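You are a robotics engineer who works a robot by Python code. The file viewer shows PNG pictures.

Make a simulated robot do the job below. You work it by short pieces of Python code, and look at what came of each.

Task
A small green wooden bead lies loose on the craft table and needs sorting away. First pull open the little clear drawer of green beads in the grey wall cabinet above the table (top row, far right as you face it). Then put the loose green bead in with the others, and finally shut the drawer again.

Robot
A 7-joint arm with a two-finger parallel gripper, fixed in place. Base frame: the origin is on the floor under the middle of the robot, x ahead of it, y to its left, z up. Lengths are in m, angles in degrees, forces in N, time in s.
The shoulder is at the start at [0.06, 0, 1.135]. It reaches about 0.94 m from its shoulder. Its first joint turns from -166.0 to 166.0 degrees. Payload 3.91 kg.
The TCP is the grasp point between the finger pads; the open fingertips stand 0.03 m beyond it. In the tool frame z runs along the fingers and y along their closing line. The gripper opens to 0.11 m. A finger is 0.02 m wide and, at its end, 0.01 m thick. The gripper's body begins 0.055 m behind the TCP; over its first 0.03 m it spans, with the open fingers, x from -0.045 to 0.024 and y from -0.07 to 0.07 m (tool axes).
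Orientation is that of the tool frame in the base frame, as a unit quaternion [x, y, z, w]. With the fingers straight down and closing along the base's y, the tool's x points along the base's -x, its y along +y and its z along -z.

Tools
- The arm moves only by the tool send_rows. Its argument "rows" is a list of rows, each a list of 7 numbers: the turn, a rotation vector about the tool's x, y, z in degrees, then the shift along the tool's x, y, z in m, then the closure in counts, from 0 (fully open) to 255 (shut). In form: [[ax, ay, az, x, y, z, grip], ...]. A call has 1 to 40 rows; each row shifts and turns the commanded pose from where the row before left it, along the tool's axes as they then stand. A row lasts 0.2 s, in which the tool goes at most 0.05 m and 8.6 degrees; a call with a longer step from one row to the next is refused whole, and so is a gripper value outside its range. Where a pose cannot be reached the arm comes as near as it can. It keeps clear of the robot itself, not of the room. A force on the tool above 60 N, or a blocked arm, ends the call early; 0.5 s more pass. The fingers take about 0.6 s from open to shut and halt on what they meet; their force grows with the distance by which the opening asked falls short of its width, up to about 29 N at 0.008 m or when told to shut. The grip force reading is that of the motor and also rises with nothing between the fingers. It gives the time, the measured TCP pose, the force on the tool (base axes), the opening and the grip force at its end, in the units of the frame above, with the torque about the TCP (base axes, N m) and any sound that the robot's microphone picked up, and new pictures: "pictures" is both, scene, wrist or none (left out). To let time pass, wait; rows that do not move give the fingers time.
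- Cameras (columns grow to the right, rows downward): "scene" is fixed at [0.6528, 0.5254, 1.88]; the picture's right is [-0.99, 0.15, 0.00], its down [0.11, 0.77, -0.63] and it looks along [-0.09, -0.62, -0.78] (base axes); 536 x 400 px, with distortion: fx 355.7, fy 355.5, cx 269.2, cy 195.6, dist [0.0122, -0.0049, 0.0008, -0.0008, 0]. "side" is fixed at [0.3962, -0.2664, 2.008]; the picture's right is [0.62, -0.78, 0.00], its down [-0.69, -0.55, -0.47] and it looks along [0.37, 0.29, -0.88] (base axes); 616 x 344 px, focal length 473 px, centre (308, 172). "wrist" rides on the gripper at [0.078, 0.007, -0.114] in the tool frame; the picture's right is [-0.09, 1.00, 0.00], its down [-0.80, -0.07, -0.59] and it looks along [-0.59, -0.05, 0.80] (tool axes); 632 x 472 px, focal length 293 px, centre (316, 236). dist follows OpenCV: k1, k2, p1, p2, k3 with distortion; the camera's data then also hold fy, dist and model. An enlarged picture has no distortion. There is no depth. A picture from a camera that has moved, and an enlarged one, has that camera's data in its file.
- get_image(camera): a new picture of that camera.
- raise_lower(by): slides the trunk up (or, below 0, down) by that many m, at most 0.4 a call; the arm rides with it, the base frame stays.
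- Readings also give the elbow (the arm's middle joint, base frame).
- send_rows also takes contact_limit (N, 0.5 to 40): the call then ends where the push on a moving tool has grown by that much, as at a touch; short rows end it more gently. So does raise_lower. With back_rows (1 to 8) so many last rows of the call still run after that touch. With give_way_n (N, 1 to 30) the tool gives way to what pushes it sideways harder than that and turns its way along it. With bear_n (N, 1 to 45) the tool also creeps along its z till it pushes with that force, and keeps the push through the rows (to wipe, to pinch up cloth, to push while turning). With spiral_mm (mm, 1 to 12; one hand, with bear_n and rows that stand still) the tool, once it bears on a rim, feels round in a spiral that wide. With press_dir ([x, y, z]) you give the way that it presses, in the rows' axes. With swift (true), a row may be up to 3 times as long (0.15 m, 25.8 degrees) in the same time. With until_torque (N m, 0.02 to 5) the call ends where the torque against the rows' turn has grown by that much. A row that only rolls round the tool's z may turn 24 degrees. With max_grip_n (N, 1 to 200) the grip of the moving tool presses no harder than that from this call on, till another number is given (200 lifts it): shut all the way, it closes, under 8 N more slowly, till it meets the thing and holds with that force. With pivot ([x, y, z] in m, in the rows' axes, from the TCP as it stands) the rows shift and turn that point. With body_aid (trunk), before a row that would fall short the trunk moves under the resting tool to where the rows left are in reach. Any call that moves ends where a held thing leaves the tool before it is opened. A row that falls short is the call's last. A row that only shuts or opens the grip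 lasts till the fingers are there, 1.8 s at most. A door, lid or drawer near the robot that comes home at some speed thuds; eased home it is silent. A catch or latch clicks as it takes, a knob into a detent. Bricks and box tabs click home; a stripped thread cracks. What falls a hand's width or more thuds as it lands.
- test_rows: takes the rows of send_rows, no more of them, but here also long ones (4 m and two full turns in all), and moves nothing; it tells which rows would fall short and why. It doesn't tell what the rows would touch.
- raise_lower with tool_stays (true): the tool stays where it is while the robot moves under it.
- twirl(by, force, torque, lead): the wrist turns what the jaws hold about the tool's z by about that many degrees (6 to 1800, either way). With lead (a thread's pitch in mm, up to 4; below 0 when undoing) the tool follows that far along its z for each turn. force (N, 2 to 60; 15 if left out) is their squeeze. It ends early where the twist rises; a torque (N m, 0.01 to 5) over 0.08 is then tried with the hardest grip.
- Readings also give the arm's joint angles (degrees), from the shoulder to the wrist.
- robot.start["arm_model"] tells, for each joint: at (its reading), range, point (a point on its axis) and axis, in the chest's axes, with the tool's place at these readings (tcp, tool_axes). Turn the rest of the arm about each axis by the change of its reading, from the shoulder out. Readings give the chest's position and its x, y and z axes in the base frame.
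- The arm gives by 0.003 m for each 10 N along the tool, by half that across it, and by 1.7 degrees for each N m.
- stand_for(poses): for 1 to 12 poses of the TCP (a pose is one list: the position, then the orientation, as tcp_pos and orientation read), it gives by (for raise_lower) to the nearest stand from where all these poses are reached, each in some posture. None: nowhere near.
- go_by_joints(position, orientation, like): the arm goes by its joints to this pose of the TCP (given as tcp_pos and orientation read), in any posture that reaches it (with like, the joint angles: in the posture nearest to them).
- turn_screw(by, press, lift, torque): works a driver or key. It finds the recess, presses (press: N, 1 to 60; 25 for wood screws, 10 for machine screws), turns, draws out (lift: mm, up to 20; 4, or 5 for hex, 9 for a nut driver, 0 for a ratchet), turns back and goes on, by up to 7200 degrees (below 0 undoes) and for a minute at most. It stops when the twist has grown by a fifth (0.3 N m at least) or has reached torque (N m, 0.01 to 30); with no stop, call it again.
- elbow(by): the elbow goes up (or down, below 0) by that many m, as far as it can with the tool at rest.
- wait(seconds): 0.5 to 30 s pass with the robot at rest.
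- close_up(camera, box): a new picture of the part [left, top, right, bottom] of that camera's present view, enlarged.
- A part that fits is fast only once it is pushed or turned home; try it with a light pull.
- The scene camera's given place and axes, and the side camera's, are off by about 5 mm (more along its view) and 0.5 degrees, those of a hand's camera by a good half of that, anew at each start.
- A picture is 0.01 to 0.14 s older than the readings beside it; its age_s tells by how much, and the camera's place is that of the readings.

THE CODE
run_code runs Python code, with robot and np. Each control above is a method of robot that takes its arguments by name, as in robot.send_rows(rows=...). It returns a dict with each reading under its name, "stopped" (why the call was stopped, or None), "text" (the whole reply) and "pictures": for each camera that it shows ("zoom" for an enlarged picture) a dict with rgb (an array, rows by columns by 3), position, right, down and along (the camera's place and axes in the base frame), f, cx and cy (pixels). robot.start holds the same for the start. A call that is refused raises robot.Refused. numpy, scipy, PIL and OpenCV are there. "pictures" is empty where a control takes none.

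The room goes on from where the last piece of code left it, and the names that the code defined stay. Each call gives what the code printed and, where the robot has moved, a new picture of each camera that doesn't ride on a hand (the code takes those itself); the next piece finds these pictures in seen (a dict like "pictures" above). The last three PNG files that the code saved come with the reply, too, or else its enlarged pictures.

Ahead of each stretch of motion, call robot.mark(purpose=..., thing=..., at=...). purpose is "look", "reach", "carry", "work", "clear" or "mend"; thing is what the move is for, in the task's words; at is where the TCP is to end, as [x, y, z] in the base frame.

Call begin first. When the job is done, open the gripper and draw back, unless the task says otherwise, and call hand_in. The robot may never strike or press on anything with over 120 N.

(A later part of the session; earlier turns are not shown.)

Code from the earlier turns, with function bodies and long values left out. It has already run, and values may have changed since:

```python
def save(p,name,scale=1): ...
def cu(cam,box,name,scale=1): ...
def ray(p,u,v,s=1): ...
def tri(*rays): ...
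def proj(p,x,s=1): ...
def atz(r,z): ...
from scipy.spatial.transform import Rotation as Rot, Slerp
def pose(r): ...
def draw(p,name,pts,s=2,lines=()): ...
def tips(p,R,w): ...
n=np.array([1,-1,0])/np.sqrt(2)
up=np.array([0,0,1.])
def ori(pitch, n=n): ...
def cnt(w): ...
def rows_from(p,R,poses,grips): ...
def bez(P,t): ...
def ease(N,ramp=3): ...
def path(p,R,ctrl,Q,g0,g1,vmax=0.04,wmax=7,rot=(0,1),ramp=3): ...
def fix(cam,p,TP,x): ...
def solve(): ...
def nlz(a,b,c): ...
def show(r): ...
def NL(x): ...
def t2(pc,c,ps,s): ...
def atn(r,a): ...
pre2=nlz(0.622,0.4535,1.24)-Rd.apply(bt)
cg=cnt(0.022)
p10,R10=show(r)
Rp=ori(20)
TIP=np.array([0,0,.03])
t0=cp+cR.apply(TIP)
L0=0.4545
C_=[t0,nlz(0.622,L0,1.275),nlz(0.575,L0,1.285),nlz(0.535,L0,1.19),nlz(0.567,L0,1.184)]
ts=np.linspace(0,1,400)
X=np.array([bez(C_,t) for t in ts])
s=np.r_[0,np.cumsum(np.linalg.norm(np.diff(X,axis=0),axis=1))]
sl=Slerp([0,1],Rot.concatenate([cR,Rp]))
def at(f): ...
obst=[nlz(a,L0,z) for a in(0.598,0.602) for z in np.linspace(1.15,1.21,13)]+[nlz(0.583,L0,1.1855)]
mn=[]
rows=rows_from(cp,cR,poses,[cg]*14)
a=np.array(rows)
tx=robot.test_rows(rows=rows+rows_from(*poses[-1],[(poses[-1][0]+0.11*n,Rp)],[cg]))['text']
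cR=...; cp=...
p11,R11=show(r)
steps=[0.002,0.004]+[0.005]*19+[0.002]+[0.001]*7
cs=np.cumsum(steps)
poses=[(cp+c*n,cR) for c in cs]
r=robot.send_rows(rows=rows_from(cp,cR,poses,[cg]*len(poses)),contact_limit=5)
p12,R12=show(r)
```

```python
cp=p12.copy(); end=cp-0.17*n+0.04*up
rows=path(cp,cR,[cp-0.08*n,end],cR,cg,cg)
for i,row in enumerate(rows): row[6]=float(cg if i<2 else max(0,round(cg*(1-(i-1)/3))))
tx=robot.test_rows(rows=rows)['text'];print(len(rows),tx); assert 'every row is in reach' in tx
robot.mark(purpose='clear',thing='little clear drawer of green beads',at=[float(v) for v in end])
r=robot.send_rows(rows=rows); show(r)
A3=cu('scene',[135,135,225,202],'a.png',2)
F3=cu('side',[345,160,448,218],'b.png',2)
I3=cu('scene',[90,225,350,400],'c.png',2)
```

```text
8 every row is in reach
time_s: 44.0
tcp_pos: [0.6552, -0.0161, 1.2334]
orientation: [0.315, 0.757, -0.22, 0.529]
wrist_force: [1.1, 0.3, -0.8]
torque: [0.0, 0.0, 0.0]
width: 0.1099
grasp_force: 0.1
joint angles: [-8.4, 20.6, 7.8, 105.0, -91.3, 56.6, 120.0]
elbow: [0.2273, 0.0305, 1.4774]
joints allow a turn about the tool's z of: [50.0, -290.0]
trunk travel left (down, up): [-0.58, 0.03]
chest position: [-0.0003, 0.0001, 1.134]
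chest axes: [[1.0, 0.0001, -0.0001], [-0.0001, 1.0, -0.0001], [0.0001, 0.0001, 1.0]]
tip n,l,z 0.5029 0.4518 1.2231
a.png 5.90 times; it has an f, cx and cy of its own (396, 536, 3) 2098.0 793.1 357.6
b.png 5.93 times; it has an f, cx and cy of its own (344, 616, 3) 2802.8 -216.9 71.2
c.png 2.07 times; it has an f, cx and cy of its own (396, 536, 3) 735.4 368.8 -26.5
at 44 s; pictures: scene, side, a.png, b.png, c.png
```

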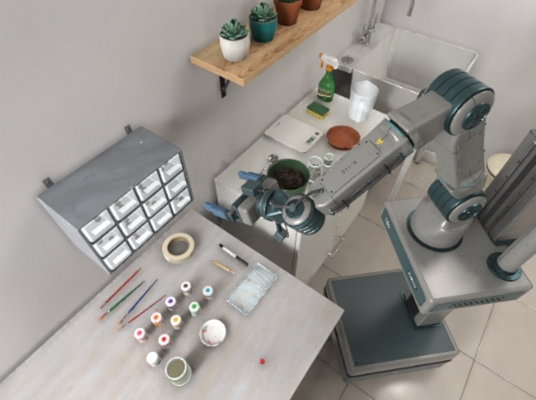

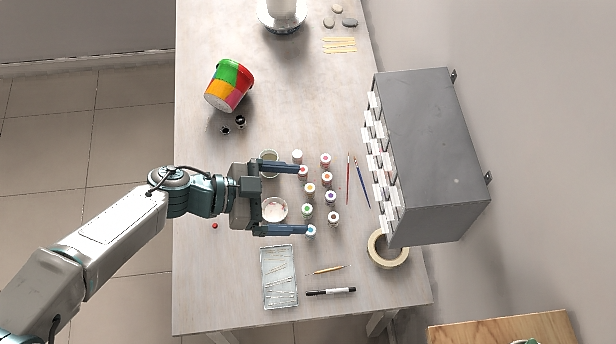

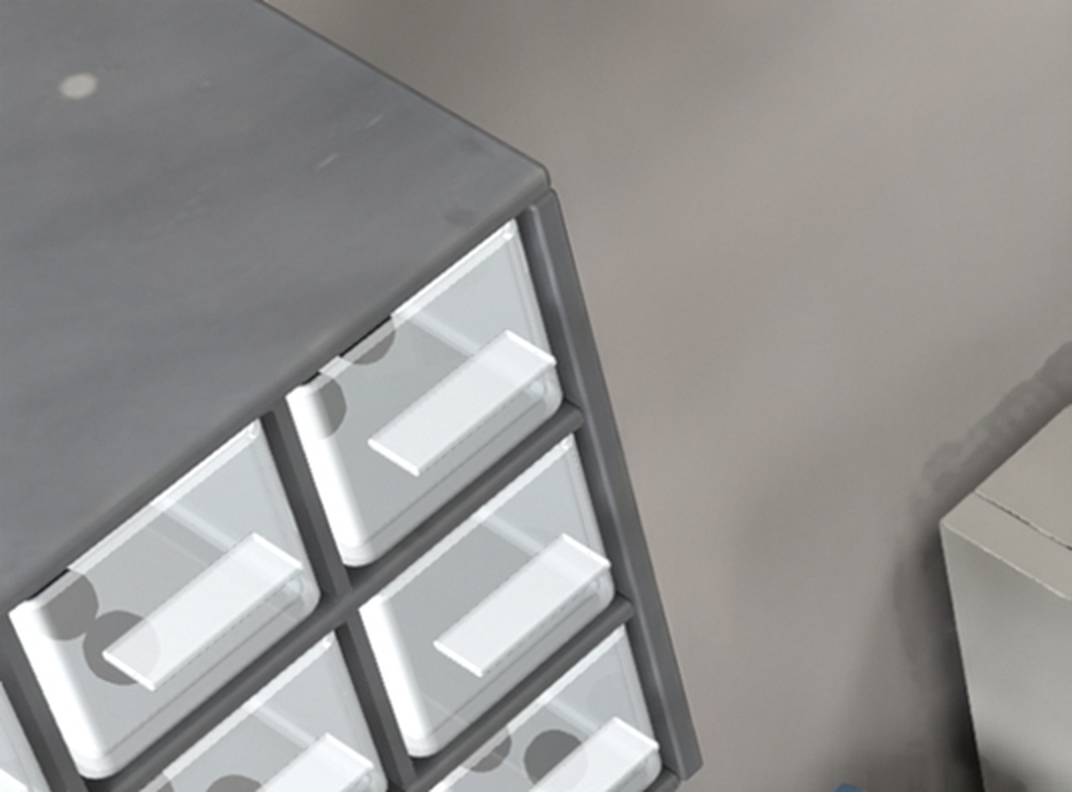

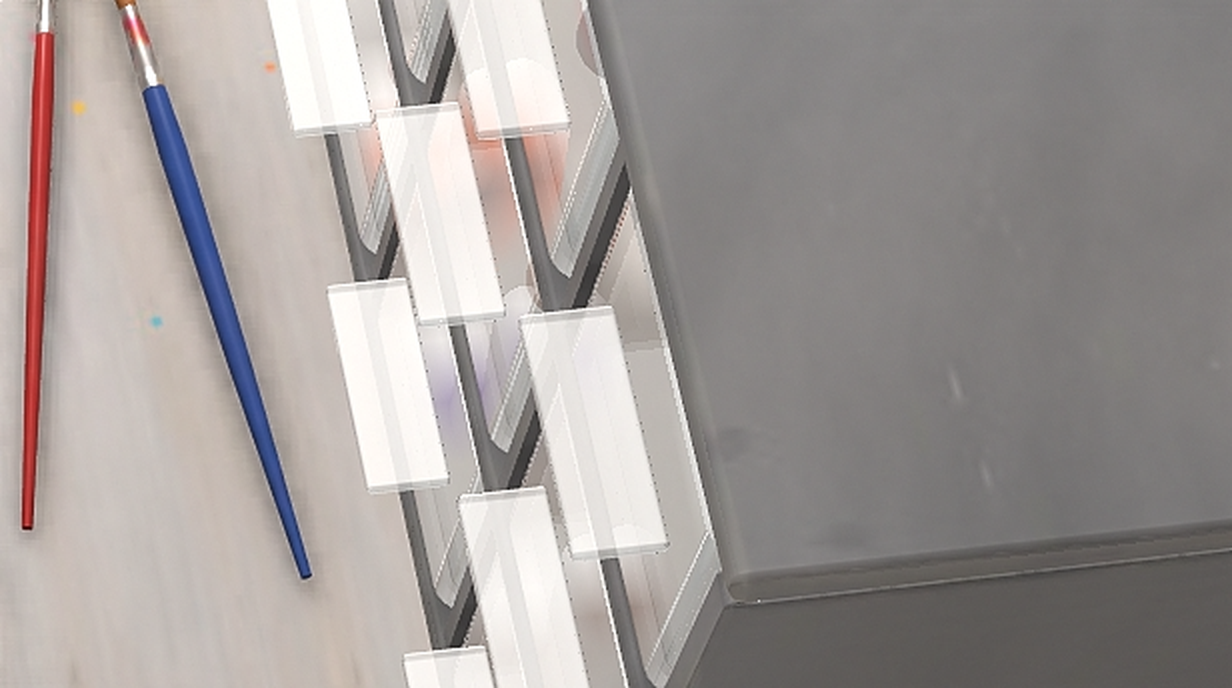

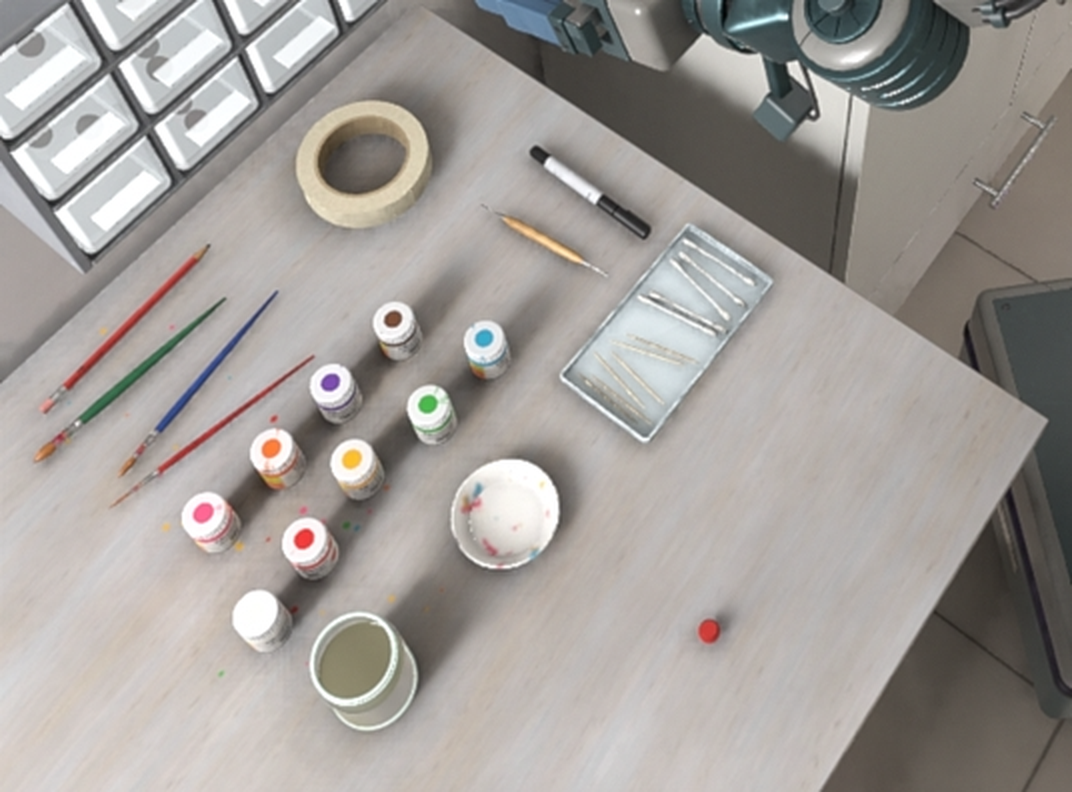

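Request:
hand_in()

```text
Handed in.
```

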